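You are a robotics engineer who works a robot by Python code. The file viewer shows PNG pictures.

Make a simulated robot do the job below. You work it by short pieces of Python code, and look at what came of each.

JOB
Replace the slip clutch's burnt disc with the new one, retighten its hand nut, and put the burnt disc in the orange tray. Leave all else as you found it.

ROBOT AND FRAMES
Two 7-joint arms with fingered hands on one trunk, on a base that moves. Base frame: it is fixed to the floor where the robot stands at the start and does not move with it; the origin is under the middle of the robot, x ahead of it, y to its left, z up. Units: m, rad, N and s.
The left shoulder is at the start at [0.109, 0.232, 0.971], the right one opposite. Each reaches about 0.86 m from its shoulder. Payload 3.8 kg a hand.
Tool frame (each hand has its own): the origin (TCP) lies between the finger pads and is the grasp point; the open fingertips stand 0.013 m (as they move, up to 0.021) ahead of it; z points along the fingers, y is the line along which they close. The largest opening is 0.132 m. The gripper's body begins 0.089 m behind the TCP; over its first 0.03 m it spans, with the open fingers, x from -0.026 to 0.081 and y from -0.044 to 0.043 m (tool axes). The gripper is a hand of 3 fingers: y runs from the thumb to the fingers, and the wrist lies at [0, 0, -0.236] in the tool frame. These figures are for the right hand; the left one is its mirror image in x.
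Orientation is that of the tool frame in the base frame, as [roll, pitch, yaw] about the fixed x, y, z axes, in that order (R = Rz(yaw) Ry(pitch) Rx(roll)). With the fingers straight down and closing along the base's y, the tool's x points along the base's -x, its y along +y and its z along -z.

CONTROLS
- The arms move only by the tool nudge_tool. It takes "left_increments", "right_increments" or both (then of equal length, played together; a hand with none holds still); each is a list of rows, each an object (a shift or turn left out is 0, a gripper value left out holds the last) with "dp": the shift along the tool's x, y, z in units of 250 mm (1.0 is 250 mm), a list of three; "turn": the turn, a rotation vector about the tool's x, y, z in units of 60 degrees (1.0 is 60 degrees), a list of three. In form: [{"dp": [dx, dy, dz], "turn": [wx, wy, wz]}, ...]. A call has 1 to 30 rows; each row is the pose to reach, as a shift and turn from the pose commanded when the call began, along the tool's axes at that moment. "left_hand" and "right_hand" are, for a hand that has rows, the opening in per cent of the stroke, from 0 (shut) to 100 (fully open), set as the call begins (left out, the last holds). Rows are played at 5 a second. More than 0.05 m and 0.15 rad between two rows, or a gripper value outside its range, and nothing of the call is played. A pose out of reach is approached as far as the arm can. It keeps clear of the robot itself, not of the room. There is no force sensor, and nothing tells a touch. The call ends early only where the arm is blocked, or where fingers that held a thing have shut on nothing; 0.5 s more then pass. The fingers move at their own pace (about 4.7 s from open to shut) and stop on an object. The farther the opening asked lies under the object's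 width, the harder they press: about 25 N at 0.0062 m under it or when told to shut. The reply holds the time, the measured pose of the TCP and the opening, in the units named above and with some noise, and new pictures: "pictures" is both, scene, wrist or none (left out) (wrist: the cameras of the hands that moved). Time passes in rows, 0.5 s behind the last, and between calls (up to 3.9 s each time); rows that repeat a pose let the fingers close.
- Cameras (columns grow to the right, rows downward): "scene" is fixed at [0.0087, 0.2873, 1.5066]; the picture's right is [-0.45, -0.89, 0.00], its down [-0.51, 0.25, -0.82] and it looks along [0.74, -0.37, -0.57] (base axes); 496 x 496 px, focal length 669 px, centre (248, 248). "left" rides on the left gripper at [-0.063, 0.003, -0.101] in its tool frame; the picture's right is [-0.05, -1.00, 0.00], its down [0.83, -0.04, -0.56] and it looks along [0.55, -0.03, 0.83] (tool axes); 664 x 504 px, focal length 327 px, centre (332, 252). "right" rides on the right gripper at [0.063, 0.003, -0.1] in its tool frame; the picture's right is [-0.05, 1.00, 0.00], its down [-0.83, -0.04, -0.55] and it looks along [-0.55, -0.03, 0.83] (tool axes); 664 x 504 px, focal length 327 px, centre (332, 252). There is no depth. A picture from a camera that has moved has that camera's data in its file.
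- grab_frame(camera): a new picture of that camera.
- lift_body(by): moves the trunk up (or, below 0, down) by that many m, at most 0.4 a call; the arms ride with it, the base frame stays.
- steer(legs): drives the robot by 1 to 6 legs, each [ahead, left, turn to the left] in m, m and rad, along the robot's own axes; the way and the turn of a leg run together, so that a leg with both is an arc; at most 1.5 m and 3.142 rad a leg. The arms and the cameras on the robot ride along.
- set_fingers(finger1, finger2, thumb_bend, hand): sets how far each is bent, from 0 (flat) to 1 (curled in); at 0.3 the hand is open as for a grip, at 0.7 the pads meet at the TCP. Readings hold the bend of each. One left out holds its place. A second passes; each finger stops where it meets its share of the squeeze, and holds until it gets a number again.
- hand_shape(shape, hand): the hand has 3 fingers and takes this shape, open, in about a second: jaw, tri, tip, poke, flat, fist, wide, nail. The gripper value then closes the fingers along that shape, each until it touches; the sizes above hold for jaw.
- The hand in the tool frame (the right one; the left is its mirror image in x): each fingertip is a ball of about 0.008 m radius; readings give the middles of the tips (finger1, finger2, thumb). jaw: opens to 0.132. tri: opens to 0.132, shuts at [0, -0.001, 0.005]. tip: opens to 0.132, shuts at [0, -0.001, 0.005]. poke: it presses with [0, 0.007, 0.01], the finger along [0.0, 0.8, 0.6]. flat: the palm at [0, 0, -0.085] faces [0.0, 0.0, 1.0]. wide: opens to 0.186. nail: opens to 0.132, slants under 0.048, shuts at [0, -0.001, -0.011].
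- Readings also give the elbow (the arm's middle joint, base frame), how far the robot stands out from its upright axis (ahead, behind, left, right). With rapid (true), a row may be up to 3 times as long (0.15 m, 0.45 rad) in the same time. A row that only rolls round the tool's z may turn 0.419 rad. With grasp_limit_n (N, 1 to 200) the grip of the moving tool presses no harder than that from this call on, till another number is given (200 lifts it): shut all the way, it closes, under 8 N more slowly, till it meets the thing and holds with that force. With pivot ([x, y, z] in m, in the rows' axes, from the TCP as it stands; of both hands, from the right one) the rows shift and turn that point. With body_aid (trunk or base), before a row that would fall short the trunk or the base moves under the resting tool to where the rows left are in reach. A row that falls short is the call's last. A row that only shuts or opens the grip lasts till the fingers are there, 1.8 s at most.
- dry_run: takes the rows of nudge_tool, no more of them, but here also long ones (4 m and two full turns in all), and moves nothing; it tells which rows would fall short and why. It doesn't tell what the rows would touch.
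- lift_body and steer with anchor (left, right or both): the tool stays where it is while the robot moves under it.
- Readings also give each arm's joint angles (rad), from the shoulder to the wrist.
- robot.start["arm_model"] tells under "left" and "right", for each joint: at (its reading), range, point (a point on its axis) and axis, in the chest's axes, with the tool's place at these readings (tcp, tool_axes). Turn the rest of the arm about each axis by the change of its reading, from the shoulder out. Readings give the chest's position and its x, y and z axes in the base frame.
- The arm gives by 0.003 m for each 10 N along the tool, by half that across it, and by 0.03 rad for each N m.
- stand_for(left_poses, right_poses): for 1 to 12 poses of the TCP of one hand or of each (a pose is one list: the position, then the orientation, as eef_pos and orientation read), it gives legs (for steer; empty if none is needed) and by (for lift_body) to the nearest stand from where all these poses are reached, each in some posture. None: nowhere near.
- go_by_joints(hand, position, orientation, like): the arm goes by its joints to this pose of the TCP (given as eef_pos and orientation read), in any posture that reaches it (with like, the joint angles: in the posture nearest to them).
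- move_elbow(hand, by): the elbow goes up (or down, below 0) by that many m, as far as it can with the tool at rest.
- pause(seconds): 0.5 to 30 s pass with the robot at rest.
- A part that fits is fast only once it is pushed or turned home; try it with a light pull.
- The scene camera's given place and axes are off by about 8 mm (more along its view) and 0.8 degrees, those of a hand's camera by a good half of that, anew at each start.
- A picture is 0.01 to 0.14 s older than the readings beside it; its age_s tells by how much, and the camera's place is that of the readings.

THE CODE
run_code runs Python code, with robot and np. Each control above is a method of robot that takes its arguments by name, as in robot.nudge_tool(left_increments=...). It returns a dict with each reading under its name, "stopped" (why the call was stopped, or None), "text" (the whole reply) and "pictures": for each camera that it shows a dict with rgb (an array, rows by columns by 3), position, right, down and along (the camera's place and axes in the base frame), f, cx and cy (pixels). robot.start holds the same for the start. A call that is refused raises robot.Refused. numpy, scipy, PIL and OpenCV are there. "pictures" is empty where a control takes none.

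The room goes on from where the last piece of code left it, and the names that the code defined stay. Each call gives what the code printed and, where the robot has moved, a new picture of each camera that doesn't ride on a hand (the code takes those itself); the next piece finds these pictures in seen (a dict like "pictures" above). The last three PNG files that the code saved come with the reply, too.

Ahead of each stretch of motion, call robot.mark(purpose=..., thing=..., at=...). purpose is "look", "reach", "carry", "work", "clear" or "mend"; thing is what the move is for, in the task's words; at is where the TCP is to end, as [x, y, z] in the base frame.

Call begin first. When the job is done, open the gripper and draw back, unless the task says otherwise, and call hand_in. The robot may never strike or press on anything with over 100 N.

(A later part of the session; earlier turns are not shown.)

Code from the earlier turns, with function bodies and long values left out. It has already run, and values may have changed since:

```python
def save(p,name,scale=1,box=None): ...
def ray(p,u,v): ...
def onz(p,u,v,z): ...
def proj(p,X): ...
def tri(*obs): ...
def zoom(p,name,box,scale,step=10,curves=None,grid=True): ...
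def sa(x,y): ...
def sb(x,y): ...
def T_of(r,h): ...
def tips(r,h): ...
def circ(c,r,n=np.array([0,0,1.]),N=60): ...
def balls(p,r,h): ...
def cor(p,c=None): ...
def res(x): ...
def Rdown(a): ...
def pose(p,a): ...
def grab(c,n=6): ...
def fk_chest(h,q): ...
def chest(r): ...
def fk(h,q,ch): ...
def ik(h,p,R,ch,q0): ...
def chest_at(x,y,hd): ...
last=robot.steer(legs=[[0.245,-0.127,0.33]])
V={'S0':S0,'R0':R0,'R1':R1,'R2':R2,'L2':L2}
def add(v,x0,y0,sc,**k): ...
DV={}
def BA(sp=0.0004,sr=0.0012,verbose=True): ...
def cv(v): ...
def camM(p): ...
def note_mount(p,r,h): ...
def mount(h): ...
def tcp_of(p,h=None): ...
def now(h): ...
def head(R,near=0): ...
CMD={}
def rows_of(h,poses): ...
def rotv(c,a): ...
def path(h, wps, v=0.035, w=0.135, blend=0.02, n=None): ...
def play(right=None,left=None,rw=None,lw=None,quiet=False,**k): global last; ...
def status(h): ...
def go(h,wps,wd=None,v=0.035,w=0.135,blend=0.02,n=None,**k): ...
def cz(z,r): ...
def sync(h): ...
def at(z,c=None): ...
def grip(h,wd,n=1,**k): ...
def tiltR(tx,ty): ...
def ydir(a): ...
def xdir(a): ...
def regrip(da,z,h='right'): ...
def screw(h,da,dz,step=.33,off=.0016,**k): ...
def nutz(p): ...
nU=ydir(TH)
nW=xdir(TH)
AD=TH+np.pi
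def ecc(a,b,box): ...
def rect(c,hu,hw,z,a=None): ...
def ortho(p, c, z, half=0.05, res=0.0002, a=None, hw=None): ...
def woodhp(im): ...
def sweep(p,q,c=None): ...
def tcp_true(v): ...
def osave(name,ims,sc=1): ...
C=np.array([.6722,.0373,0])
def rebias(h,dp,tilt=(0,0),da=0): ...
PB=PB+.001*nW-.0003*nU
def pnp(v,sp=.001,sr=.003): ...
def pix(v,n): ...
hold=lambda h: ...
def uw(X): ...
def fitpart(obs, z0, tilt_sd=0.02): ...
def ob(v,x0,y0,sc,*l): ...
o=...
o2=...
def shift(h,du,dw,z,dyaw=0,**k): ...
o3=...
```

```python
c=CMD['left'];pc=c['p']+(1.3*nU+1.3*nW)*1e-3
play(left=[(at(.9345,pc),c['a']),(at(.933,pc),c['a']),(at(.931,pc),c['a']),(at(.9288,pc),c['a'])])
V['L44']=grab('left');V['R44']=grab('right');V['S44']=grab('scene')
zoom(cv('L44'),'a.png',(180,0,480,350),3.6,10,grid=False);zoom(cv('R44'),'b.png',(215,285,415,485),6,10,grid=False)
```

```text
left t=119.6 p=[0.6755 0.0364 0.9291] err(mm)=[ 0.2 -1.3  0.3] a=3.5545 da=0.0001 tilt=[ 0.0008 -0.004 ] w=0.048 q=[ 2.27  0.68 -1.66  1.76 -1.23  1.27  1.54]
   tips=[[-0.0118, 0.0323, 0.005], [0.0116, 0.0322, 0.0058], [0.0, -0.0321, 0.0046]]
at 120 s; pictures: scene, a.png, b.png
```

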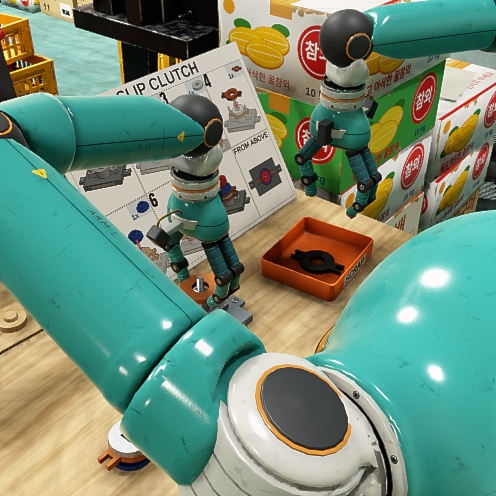

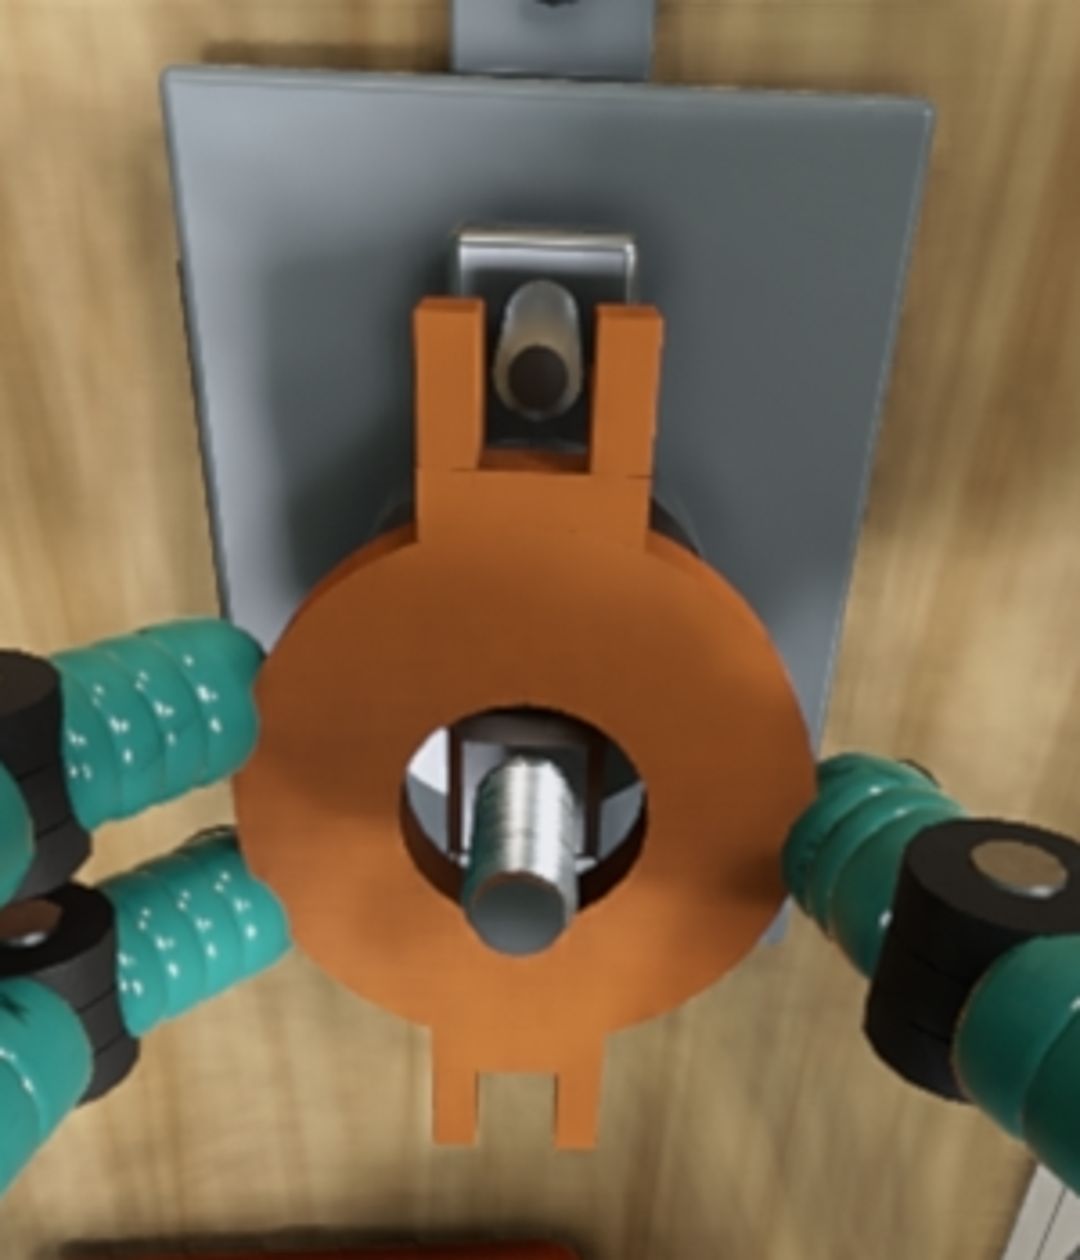

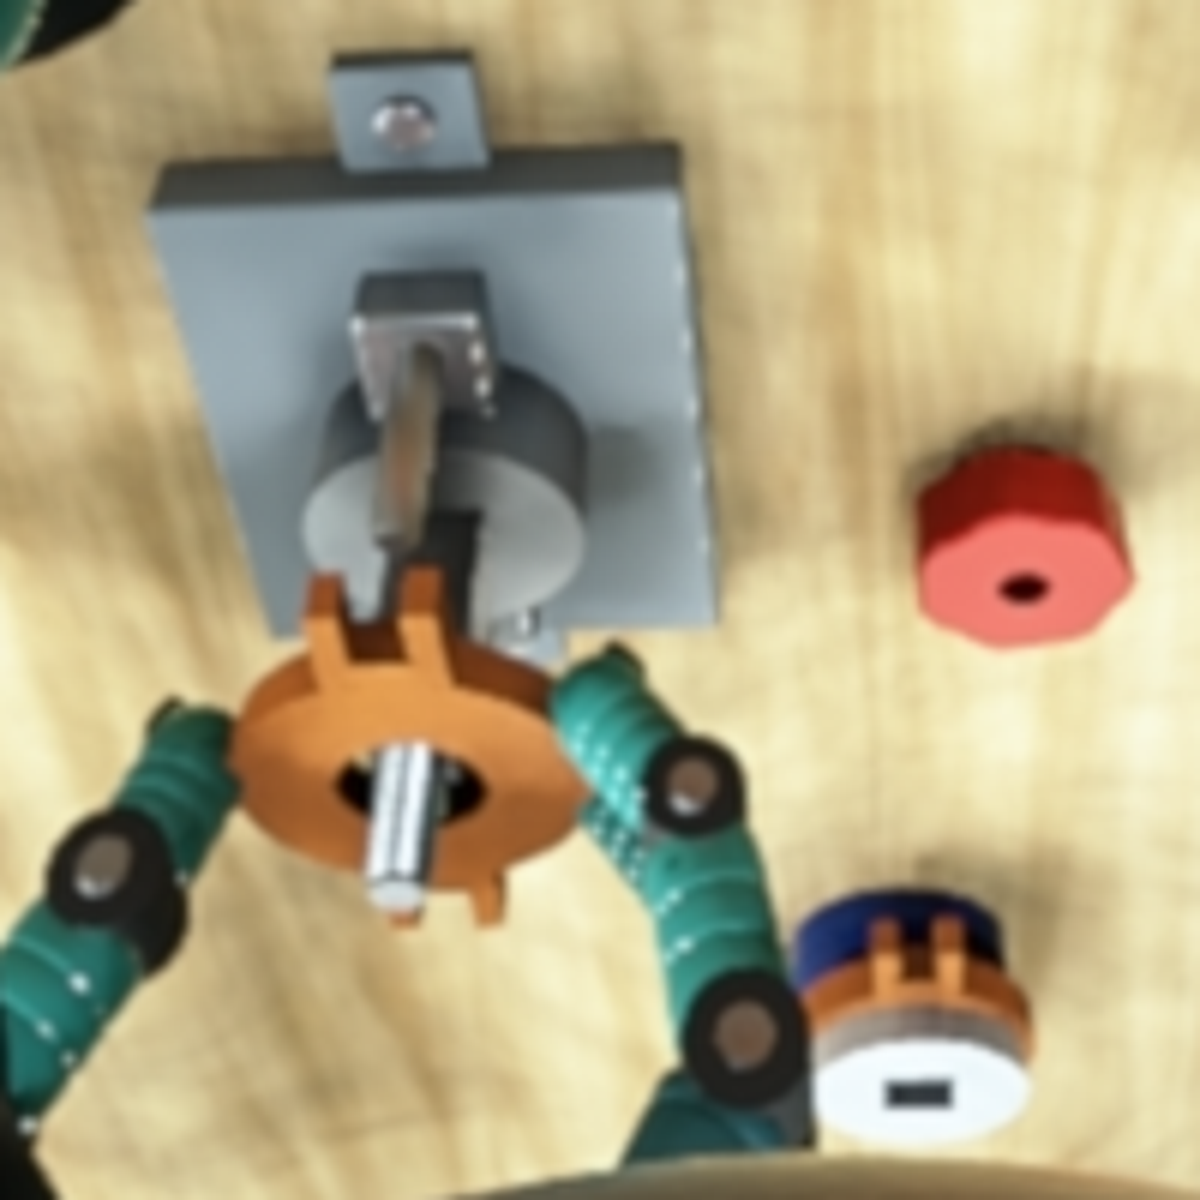

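```python
shift('left',0,.1,.914,v=.005)
V['L45']=grab('left',3)
sh=ecc(V['L44'],V['L45'],(290,275,355,325));print(sh)
assert np.abs(sh[0]).max()<1.2 and last['left_eef_pos'][2]<.9165
shift('left',0,0,.892,v=.006)
V['L46']=grab('left');V['R46']=grab('right');print(last['left_eef_pos'])
DV['R46']=DV['R43']
zoom(cv('L46'),'a.png',(180,0,480,350),3,10,grid=False);zoom(cv('R46'),'b.png',(215,285,415,485),6,10,grid=False,curves=[cz(.8928,.028)])
```

```text
left t=120.8 p=[0.6756 0.0367 0.9137] err(mm)=[ 0.3 -1.2 -0.3] a=3.5541 da=-0.0002 tilt=[ 0.0005 -0.0048] w=0.048 q=[ 2.25  0.67 -1.68  1.76 -1.25  1.24  1.56]
   tips=[[-0.0118, 0.0323, 0.005], [0.0116, 0.0322, 0.0058], [0.0, -0.0321, 0.0046]]
(array([0.2159, 2.4149], dtype=float32), 0.31999093537263223)
Traceback (most recent call last):
  File "code51", line 4, in <module>
    assert np.abs(sh[0]).max()<1.2 and last['left_eef_pos'][2]<.9165
           ^^^^^^^^^^^^^^^^^^^^^^^^^^^^^^^^^^^^^^^^^^^^^^^^^^^^^^^^^
AssertionError
at 121 s; pictures: scene
```

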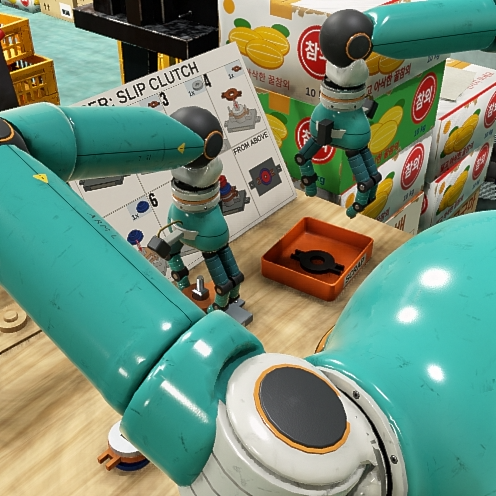

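```python
V['R45']=grab('right');DV['R45']=DV['R43']
zoom(cv('L45'),'a.png',(180,0,480,350),3.6,10,grid=False);zoom(cv('R45'),'b.png',(215,285,415,485),4,10,grid=False)
```

```text
at 121 s; pictures: a.png, b.png
```

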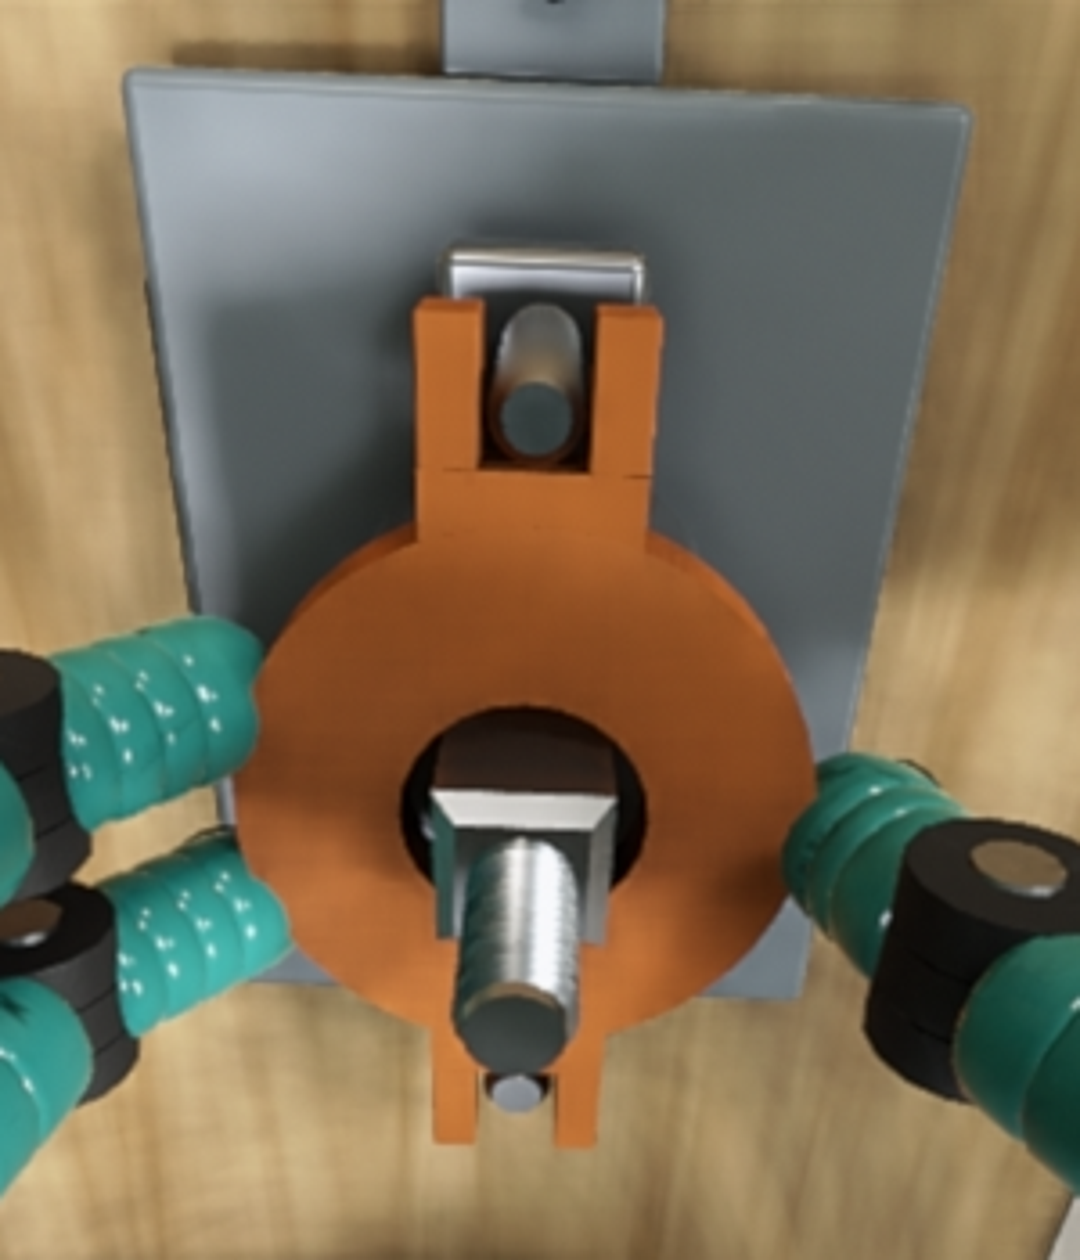

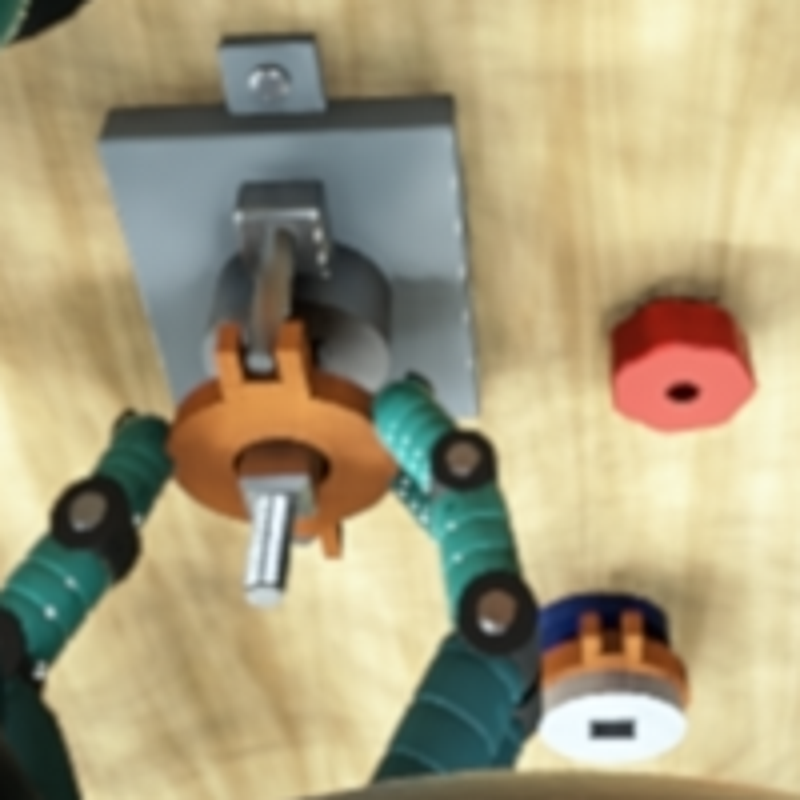

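```python
shift('left',0,0,.892,v=.007)
V['L46']=grab('left');V['R46']=grab('right');print(last['left_eef_pos'])
DV['R46']=DV['R43']
robot.mark(purpose='clear',thing='new disc',at=list(at(.97)))
grip('left',.066)
V['L47']=grab('left');V['R47']=grab('right');DV['R47']=DV['R43']
zoom(cv('L47'),'a.png',(180,0,480,380),3,10,grid=False);zoom(cv('R47'),'b.png',(215,285,415,485),6,10,grid=False,curves=[cz(.8928,.028)]+balls(cv('R47'),last,'left'))
for p in [at(.97,PB),at(.87,PB)]:
    q,e=ik('left',p,Rdown(AD),chest(last),np.array(last['left_joint angles']));print(q.round(2),e,fk('left',q,chest(last))[2][3])
ps=path('left',[(at(.972,CMD['left']['p']),AD),(at(.972,PB),AD),(at(.87,PB),AD)],blend=.03)
print(robot.dry_run(left_increments=rows_of('left',ps))['text'])
```

```text
left t=122.0 p=[0.6761 0.0369 0.8924] err(mm)=[ 0.8 -1.   0.4] a=3.5548 da=0.0004 tilt=[ 0.0014 -0.0051] w=0.048 q=[ 2.24  0.65 -1.72  1.76 -1.28  1.2   1.56]
   tips=[[-0.0118, 0.0323, 0.005], [0.0116, 0.0322, 0.0058], [0.0, -0.0321, 0.0046]]
[0.6752, 0.0367, 0.8927]
left t=123.2 p=[0.6756 0.037  0.8926] err(mm)=[ 0.3 -0.9  0.6] a=3.5549 da=0.0006 tilt=[ 0.001  -0.0038] w=0.0651 q=[ 2.24  0.65 -1.72  1.76 -1.28  1.2   1.56]
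   tips=[[-0.0122, 0.0398, 0.005], [0.0123, 0.0409, 0.0051], [-0.0002, -0.0419, 0.0037]]
[ 2.37  1.43 -1.7   2.43 -1.2   1.33  1.49] 5.051207503503296e-07 [0.346  0.4374 1.2664]
[ 2.18  1.32 -1.87  2.47 -1.55  1.14  1.62] 5.74887517222611e-07 [0.3853 0.437  1.23  ]
every row is in reach
left fingertips at the last pose, as now bent (base frame): [[0.47, 0.189, 0.865], [0.479, 0.166, 0.865], [0.55, 0.212, 0.866]]
at 123 s; pictures: scene, a.png, b.png
```

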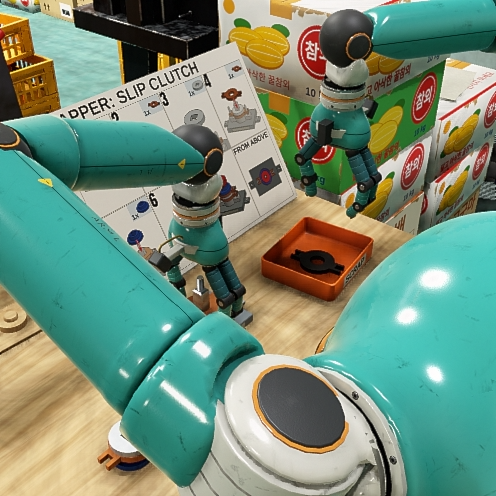

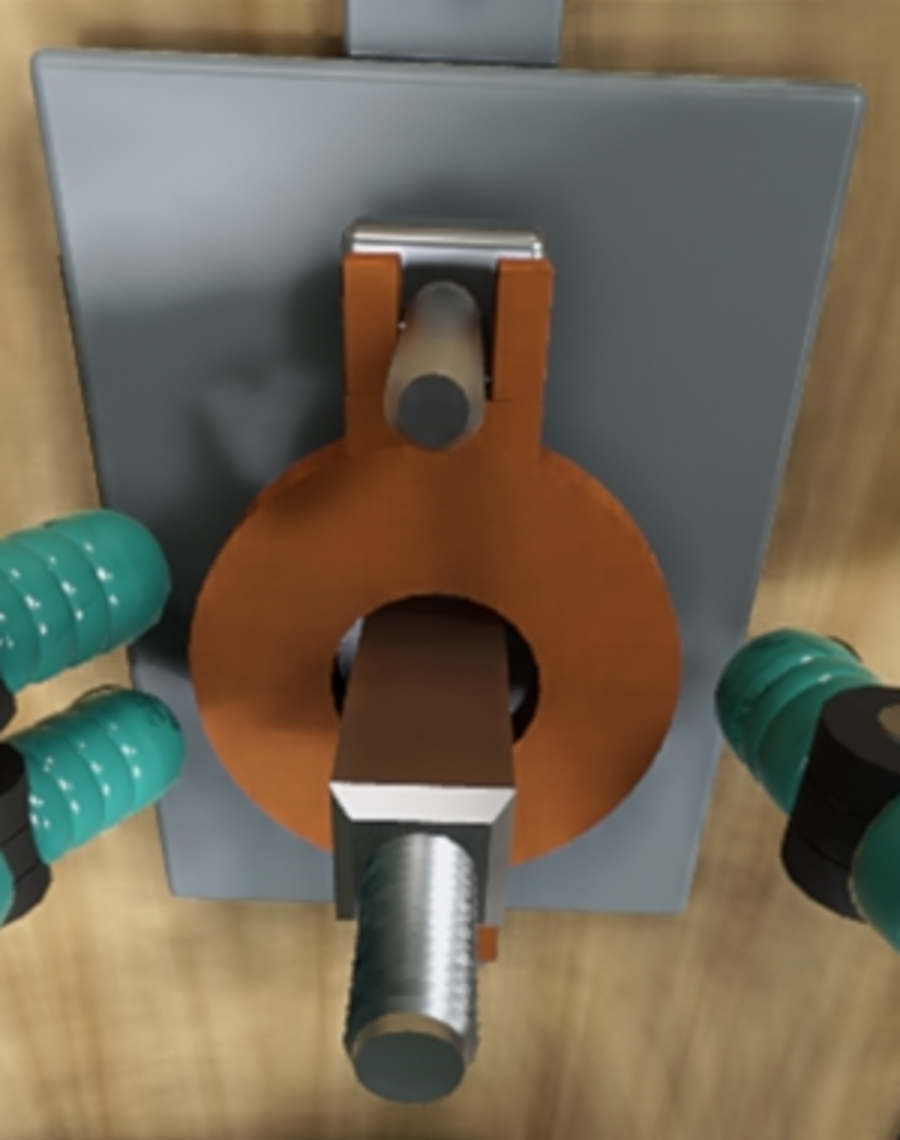

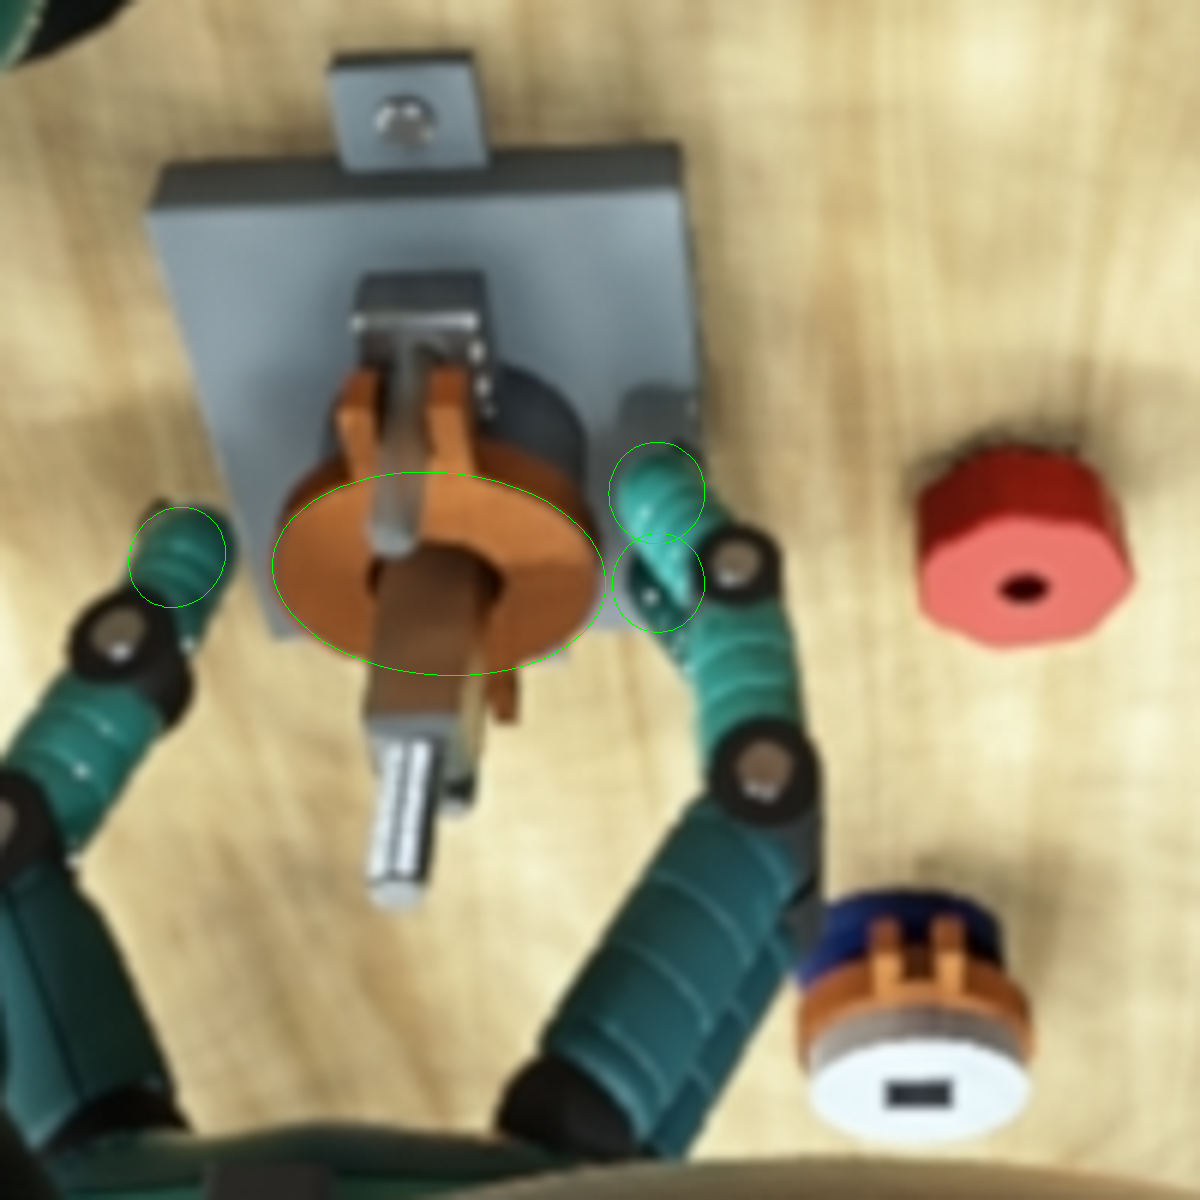

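```python
PSl=np.array([.5108,.195,0])+.0008*ydir(AD)-.0005*ydir(AD)
robot.mark(purpose='reach',thing='steel plate',at=list(at(.8875,PSl)))
go('left',[(at(.972,CMD['left']['p']),AD),(at(.972,PSl),AD),(at(.912,PSl),AD)],blend=.03,wd=.066)
V['L48']=grab('left');V['R48']=grab('right');V['S48']=grab('scene');print(last['left_eef_pos'])
zoom(cv('L48'),'a.png',(180,30,480,330),4,10,grid=False);zoom(cv('R48'),'b.png',(215,285,415,485),6,10,grid=False)
```

```text
left t=126.1 p=[0.5117 0.1932 0.9126] err(mm)=[ 1.2 -1.7  0.6] a=3.5726 da=0.0043 tilt=[-0.0011 -0.0032] w=0.0652 q=[ 2.22  1.37 -1.75  2.46 -1.4   1.23  1.58]
   tips=[[-0.0122, 0.0398, 0.005], [0.0123, 0.0409, 0.0051], [-0.0002, -0.0419, 0.0037]]
[0.5122, 0.1927, 0.9124]
at 126 s; pictures: scene, a.png, b.png
```

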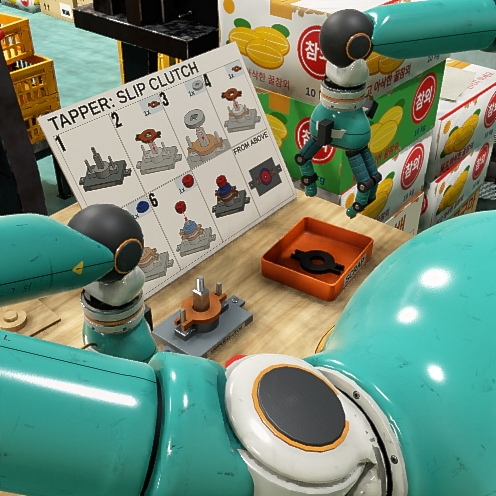

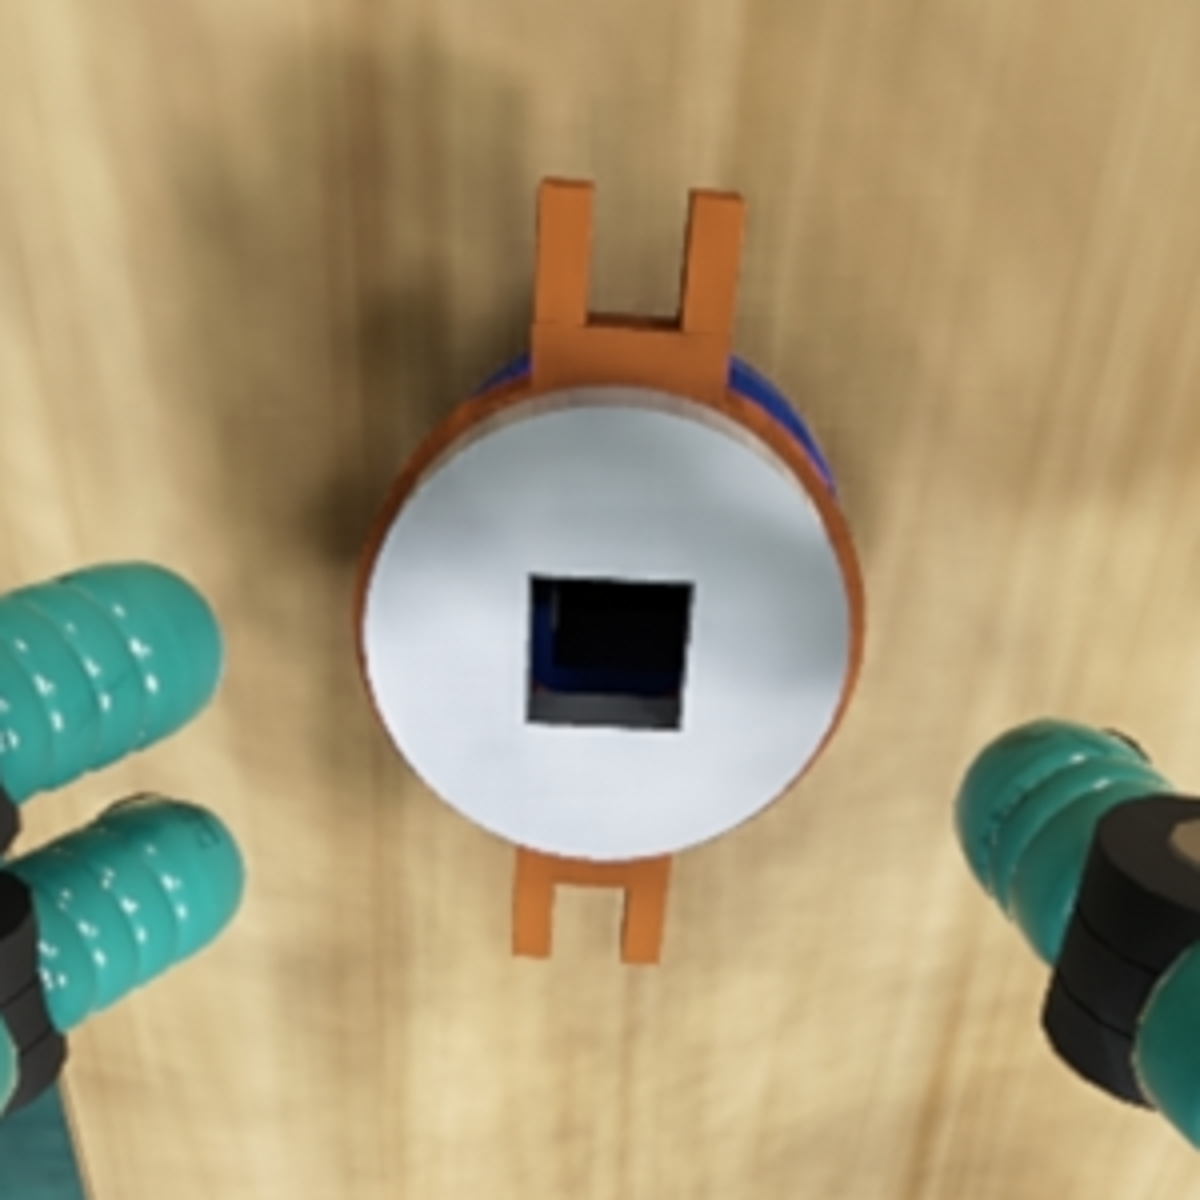

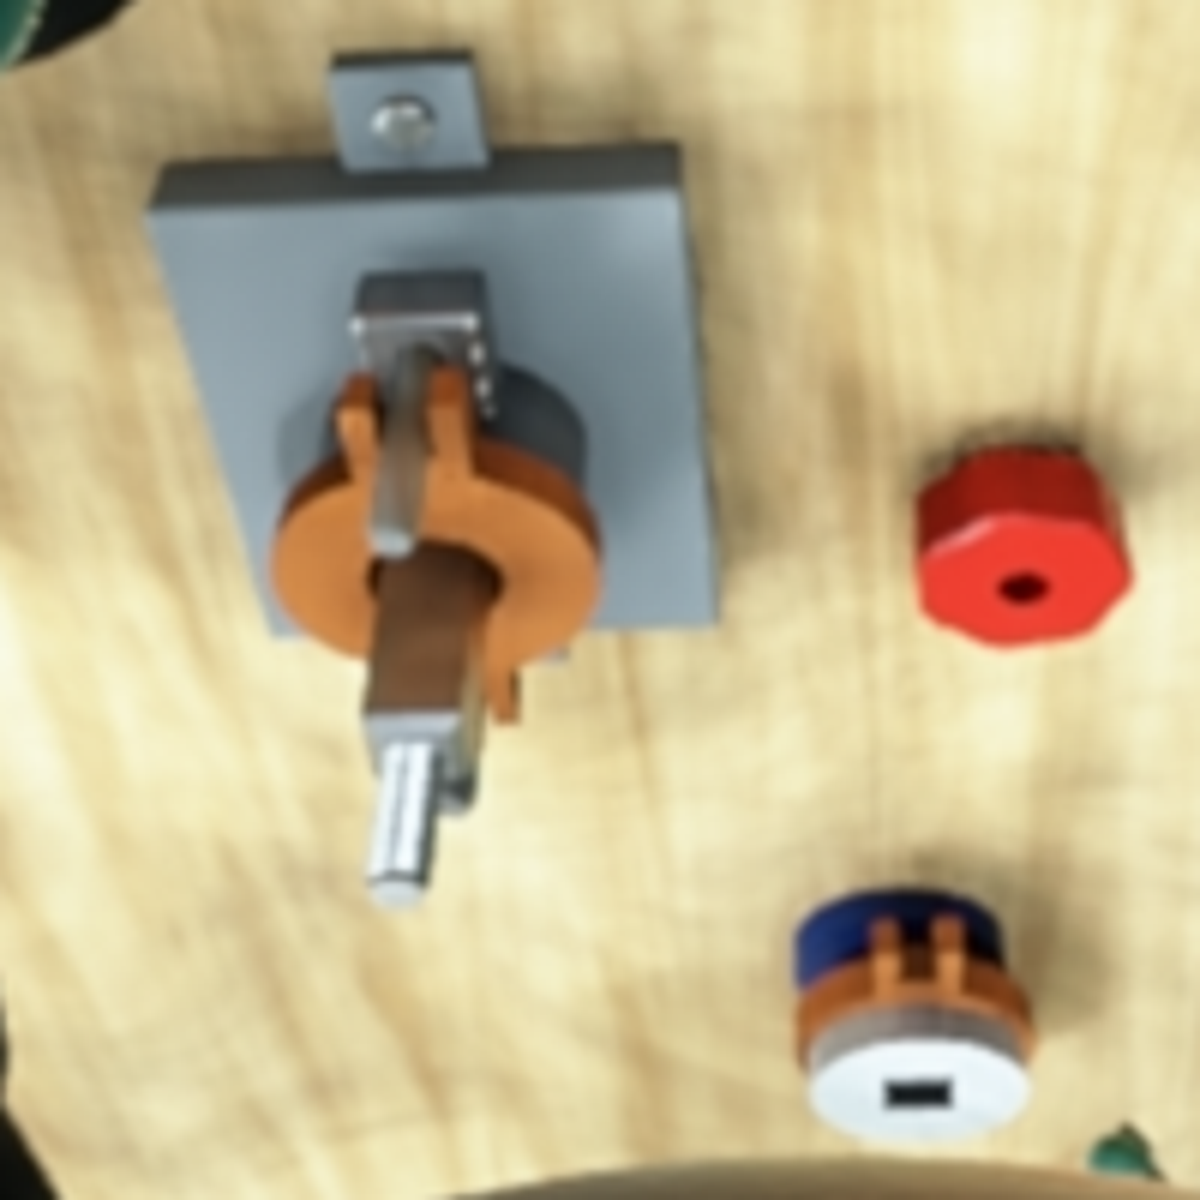

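```python
def sq(v,x0,y0,sc,lf,lb,rf,rb,h=8.3): return ob(v,x0,y0,sc,((-h,h,0),lf),((h,h,0),lb),((-h,-h,0),rf),((h,-h,0),rb))
def fitflat(obs,z):
    X=np.array([uw(onz(cv(v),*uv,z))[:2] for v,q,uv in obs]);Q=np.array([q[:2] for v,q,uv in obs])
    a=(X-X.mean(0))@[1,1j];b=(Q-Q.mean(0))@[1,1j];k=(a*b.conj()).sum()/(abs(b)**2).sum();c=X.mean(0)@[1,1j]-k*(Q.mean(0)@[1,1j])
    print(f'flat u={c.real:.2f} w={c.imag:.2f} yaw={np.degrees(np.angle(k)):.2f} scale={abs(k):.4f} res={np.abs(a-k*b).max():.2f}');return np.array([c.real,c.imag,np.degrees(np.angle(k))])
def lugs(v,x0,y0,sc,*p): return ob(v,x0,y0,sc,*[(q,k) for q,k in zip([(-4.35,32.7,0),(4.35,32.7,0),(-4.35,-32.7,0),(4.35,-32.7,0),(-9.35,43.7,0),(9.35,43.7,0),(-9.35,-43.7,0),(9.35,-43.7,0)],p) if k])
fs=fitflat(sq('L48',180,30,4,(530,574),(695,583),(526,723),(680,731)),.8847)
fo=fitflat(lugs('L48',180,30,4,(585,325),(682,331),(553,884),(626,888),(540,186),(744,199),(512,955),(659,964)),.8767)
t=uw(tcp_of(V['L48'])[0]);print(t)
du,dw=fs[0]-t[0]+1.2,fs[1]-t[1]-.2;print(du,dw)
assert abs(du)<4 and abs(dw)<4
shift('left',du,dw,.8872,0,v=.012,wd=.062)
V['L49']=grab('left');print(last['left_eef_pos'])
zoom(cv('L49'),'a.png',(180,30,480,330),4,10,grid=False)
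```

```text
flat u=-80.90 w=210.36 yaw=-0.16 scale=1.0081 res=0.04
flat u=-80.73 w=208.48 yaw=-0.93 scale=1.0061 res=0.51
[-81.581  208.361  912.5832]
1.8849524303087122 1.8020944733903435
left t=127.3 p=[0.513  0.1951 0.8863] err(mm)=[ 1.5 -2.2 -0.9] a=3.5724 da=0.0041 tilt=[-0.0034 -0.0038] w=0.0615 q=[ 2.16  1.35 -1.78  2.46 -1.49  1.19  1.6 ]
   tips=[[-0.0123, 0.0388, 0.0051], [0.0122, 0.0393, 0.0058], [0.0001, -0.0396, 0.0042]]
[0.5124, 0.1955, 0.8868]
at 127 s; pictures: scene, a.png
```

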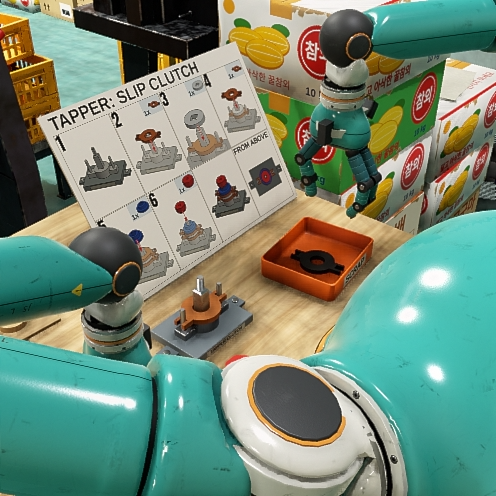

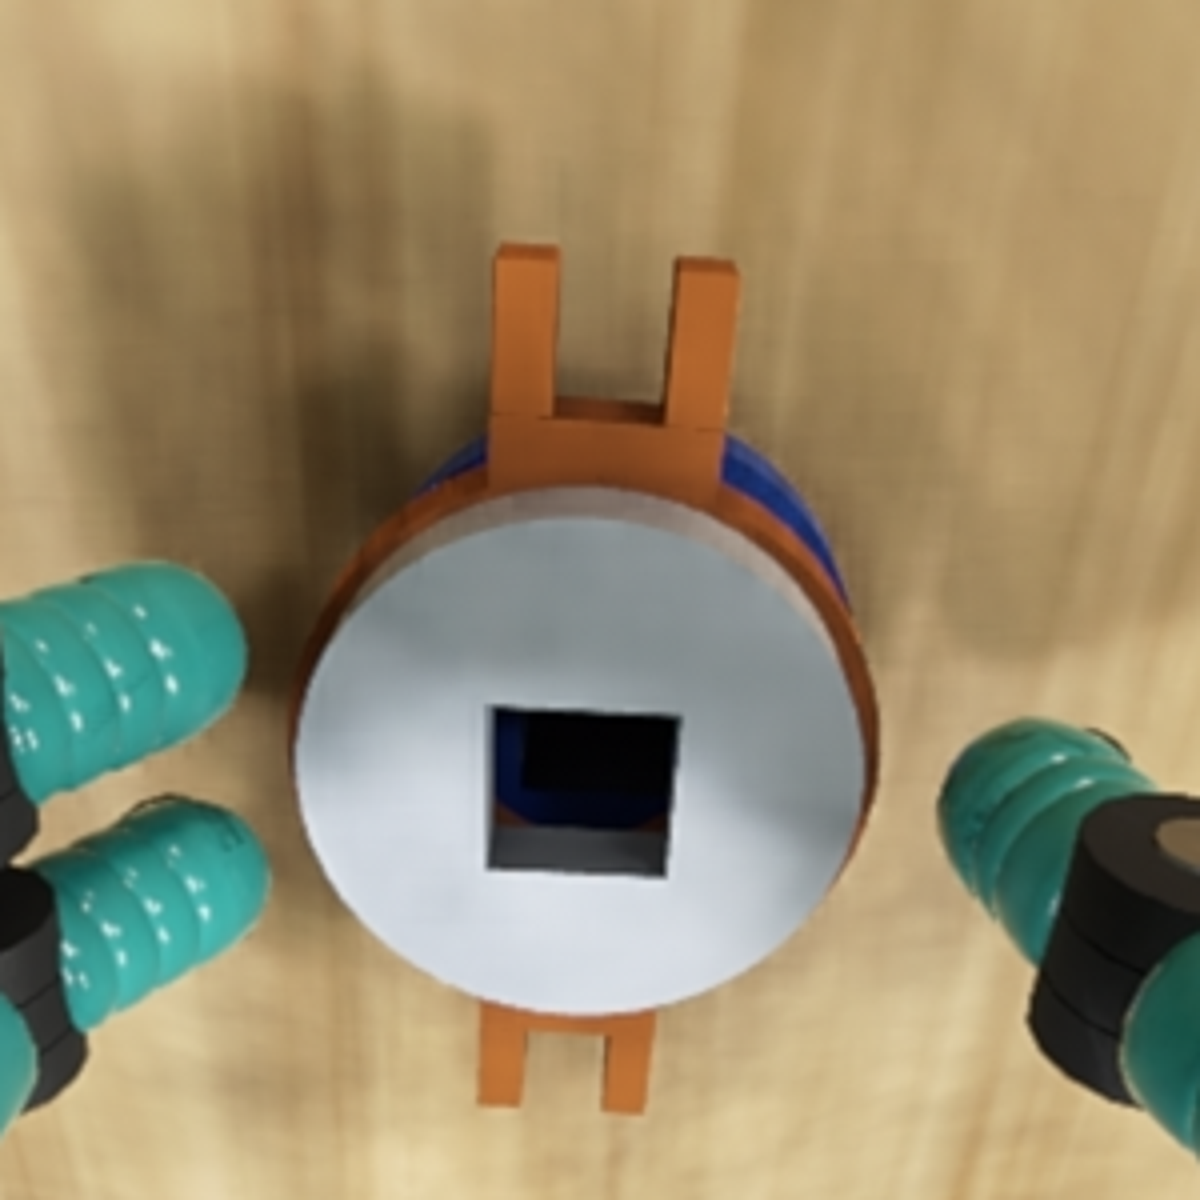

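```python
fs=fitflat(sq('L49',180,30,4,(487,705),(684,715),(486,869),(668,879)),.8847)
fo=fitflat(lugs('L49',180,30,4,(552,417),(666,424),(525,1030),(607,1036),(492,260),(741,275),(478,1104),(643,1114)),.8767)
print(uw(tcp_of(V['L49'])[0]))
c=CMD['left'];play(left=[(at(.8882,c['p']),c['a']),(at(.889,c['p']),c['a']),(at(.889,c['p']),c['a'])],lw=0.0,grasp_limit_n=12)
if last['left_width']>.046: grip('left',0.0)
V['L50']=grab('left');print(last['left_eef_pos'])
robot.mark(purpose='carry',thing='steel plate onto the clutch',at=list(at(.904)))
shift('left',0,0,.91,v=.009)
V['L51']=grab('left');V['R51']=grab('right')
zoom(cv('L50'),'a.png',(180,30,480,330),3,10,grid=False);zoom(cv('L51'),'b.png',(180,30,480,330),4,10,grid=False);zoom(cv('R51'),'c.png',(300,400,440,504),6,10,grid=False)
```

```text
flat u=-80.93 w=209.57 yaw=-0.11 scale=1.0115 res=0.06
flat u=-80.83 w=207.65 yaw=-0.94 scale=0.9963 res=0.45
[-79.6248 209.508  886.2902]
left t=128.4 p=[0.5123 0.1954 0.8894] err(mm)=[ 0.8 -1.9  0.4] a=3.5713 da=0.0029 tilt=[-0.0012 -0.0027] w=0.0437 q=[ 2.16  1.35 -1.78  2.46 -1.49  1.2   1.6 ]
   tips=[[-0.0121, 0.0304, 0.0053], [0.0115, 0.0297, 0.0053], [-0.0003, -0.0316, 0.0037]]
[0.5111, 0.1957, 0.888]
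left t=129.6 p=[0.5131 0.1952 0.9099] err(mm)=[ 1.6 -2.1 -0.1] a=3.5722 da=0.0038 tilt=[-0.0007 -0.0026] w=0.0423 q=[ 2.23  1.38 -1.77  2.46 -1.41  1.22  1.57]
   tips=[[-0.0121, 0.0304, 0.0053], [0.0115, 0.0297, 0.0053], [0.0009, -0.0295, 0.0048]]
at 130 s; pictures: scene, a.png, b.png, c.png
```

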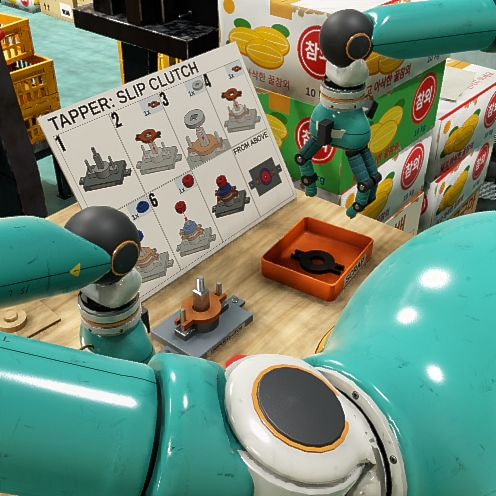

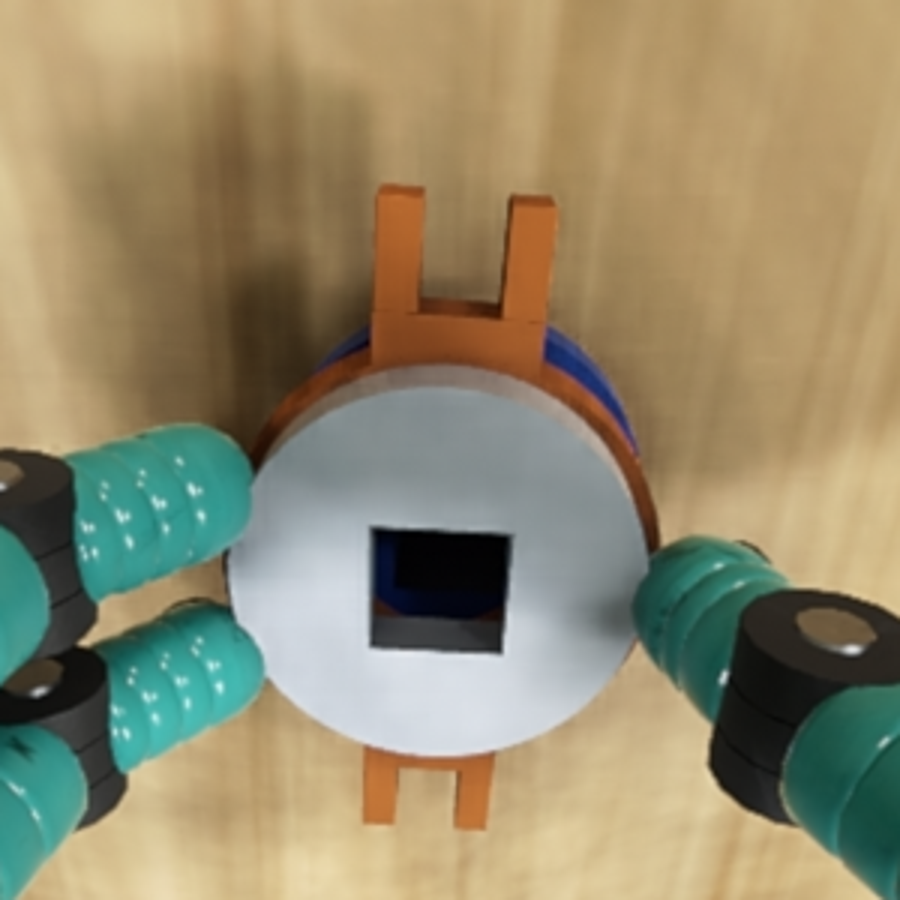

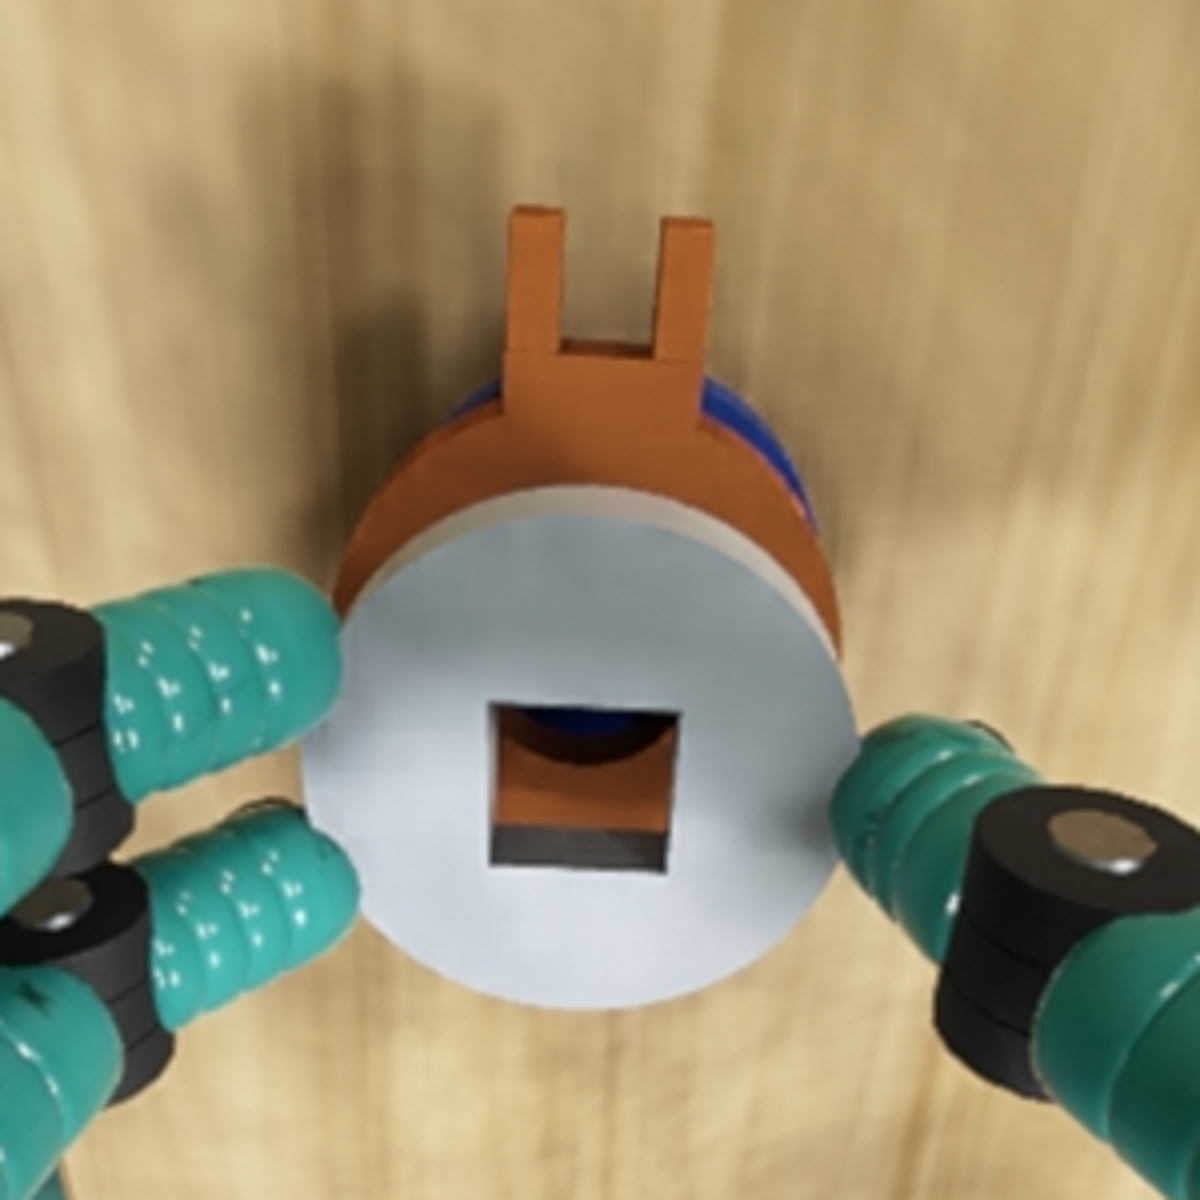

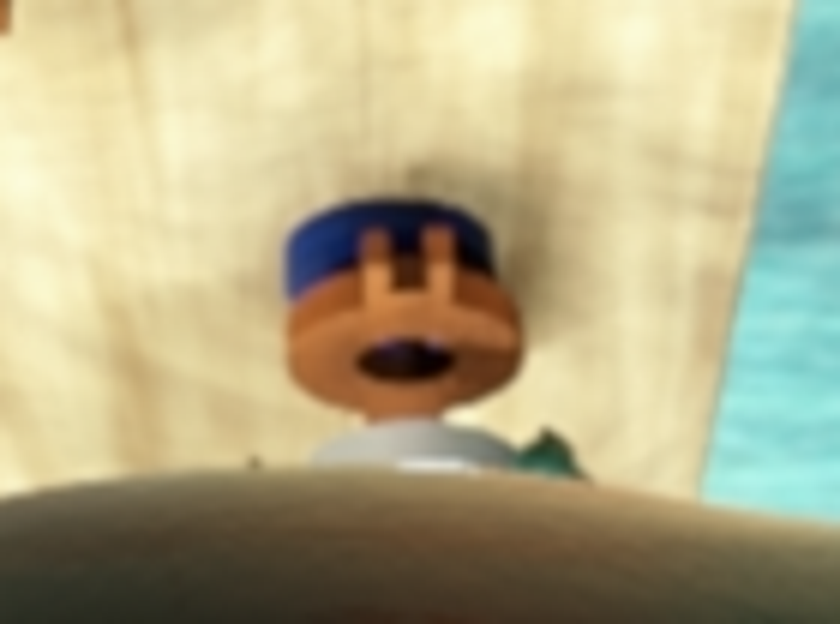

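```python
CS=C+(2.1*nU+.45*nW)*1e-3
c=CMD['left']
go('left',[(at(.935,c['p']),AD),(at(.972,C-.03*nU+.085*nW),AD),(at(.972,CS),AD),(at(.961,CS),AD)],v=.03,blend=.02)
V['L52']=grab('left');V['R52']=grab('right');V['S52']=grab('scene')
zoom(cv('L52'),'a.png',(180,0,480,350),3.6,10,grid=False);zoom(cv('R52'),'b.png',(215,285,415,485),6,10,grid=False)
zoom(cv('S52'),'c.png',(160,225,245,345),8,10,grid=False)
```

```text
left t=132.3 p=[0.6744 0.0372 0.9625] err(mm)=[ 0.4 -1.4  1.5] a=3.5746 da=0.0063 tilt=[-0.0011 -0.0039] w=0.0423 q=[ 2.33  0.7  -1.64  1.74 -1.17  1.32  1.54]
   tips=[[-0.0121, 0.0304, 0.0053], [0.0115, 0.0297, 0.0053], [0.0009, -0.0295, 0.0048]]
at 132 s; pictures: scene, a.png, b.png, c.png
```

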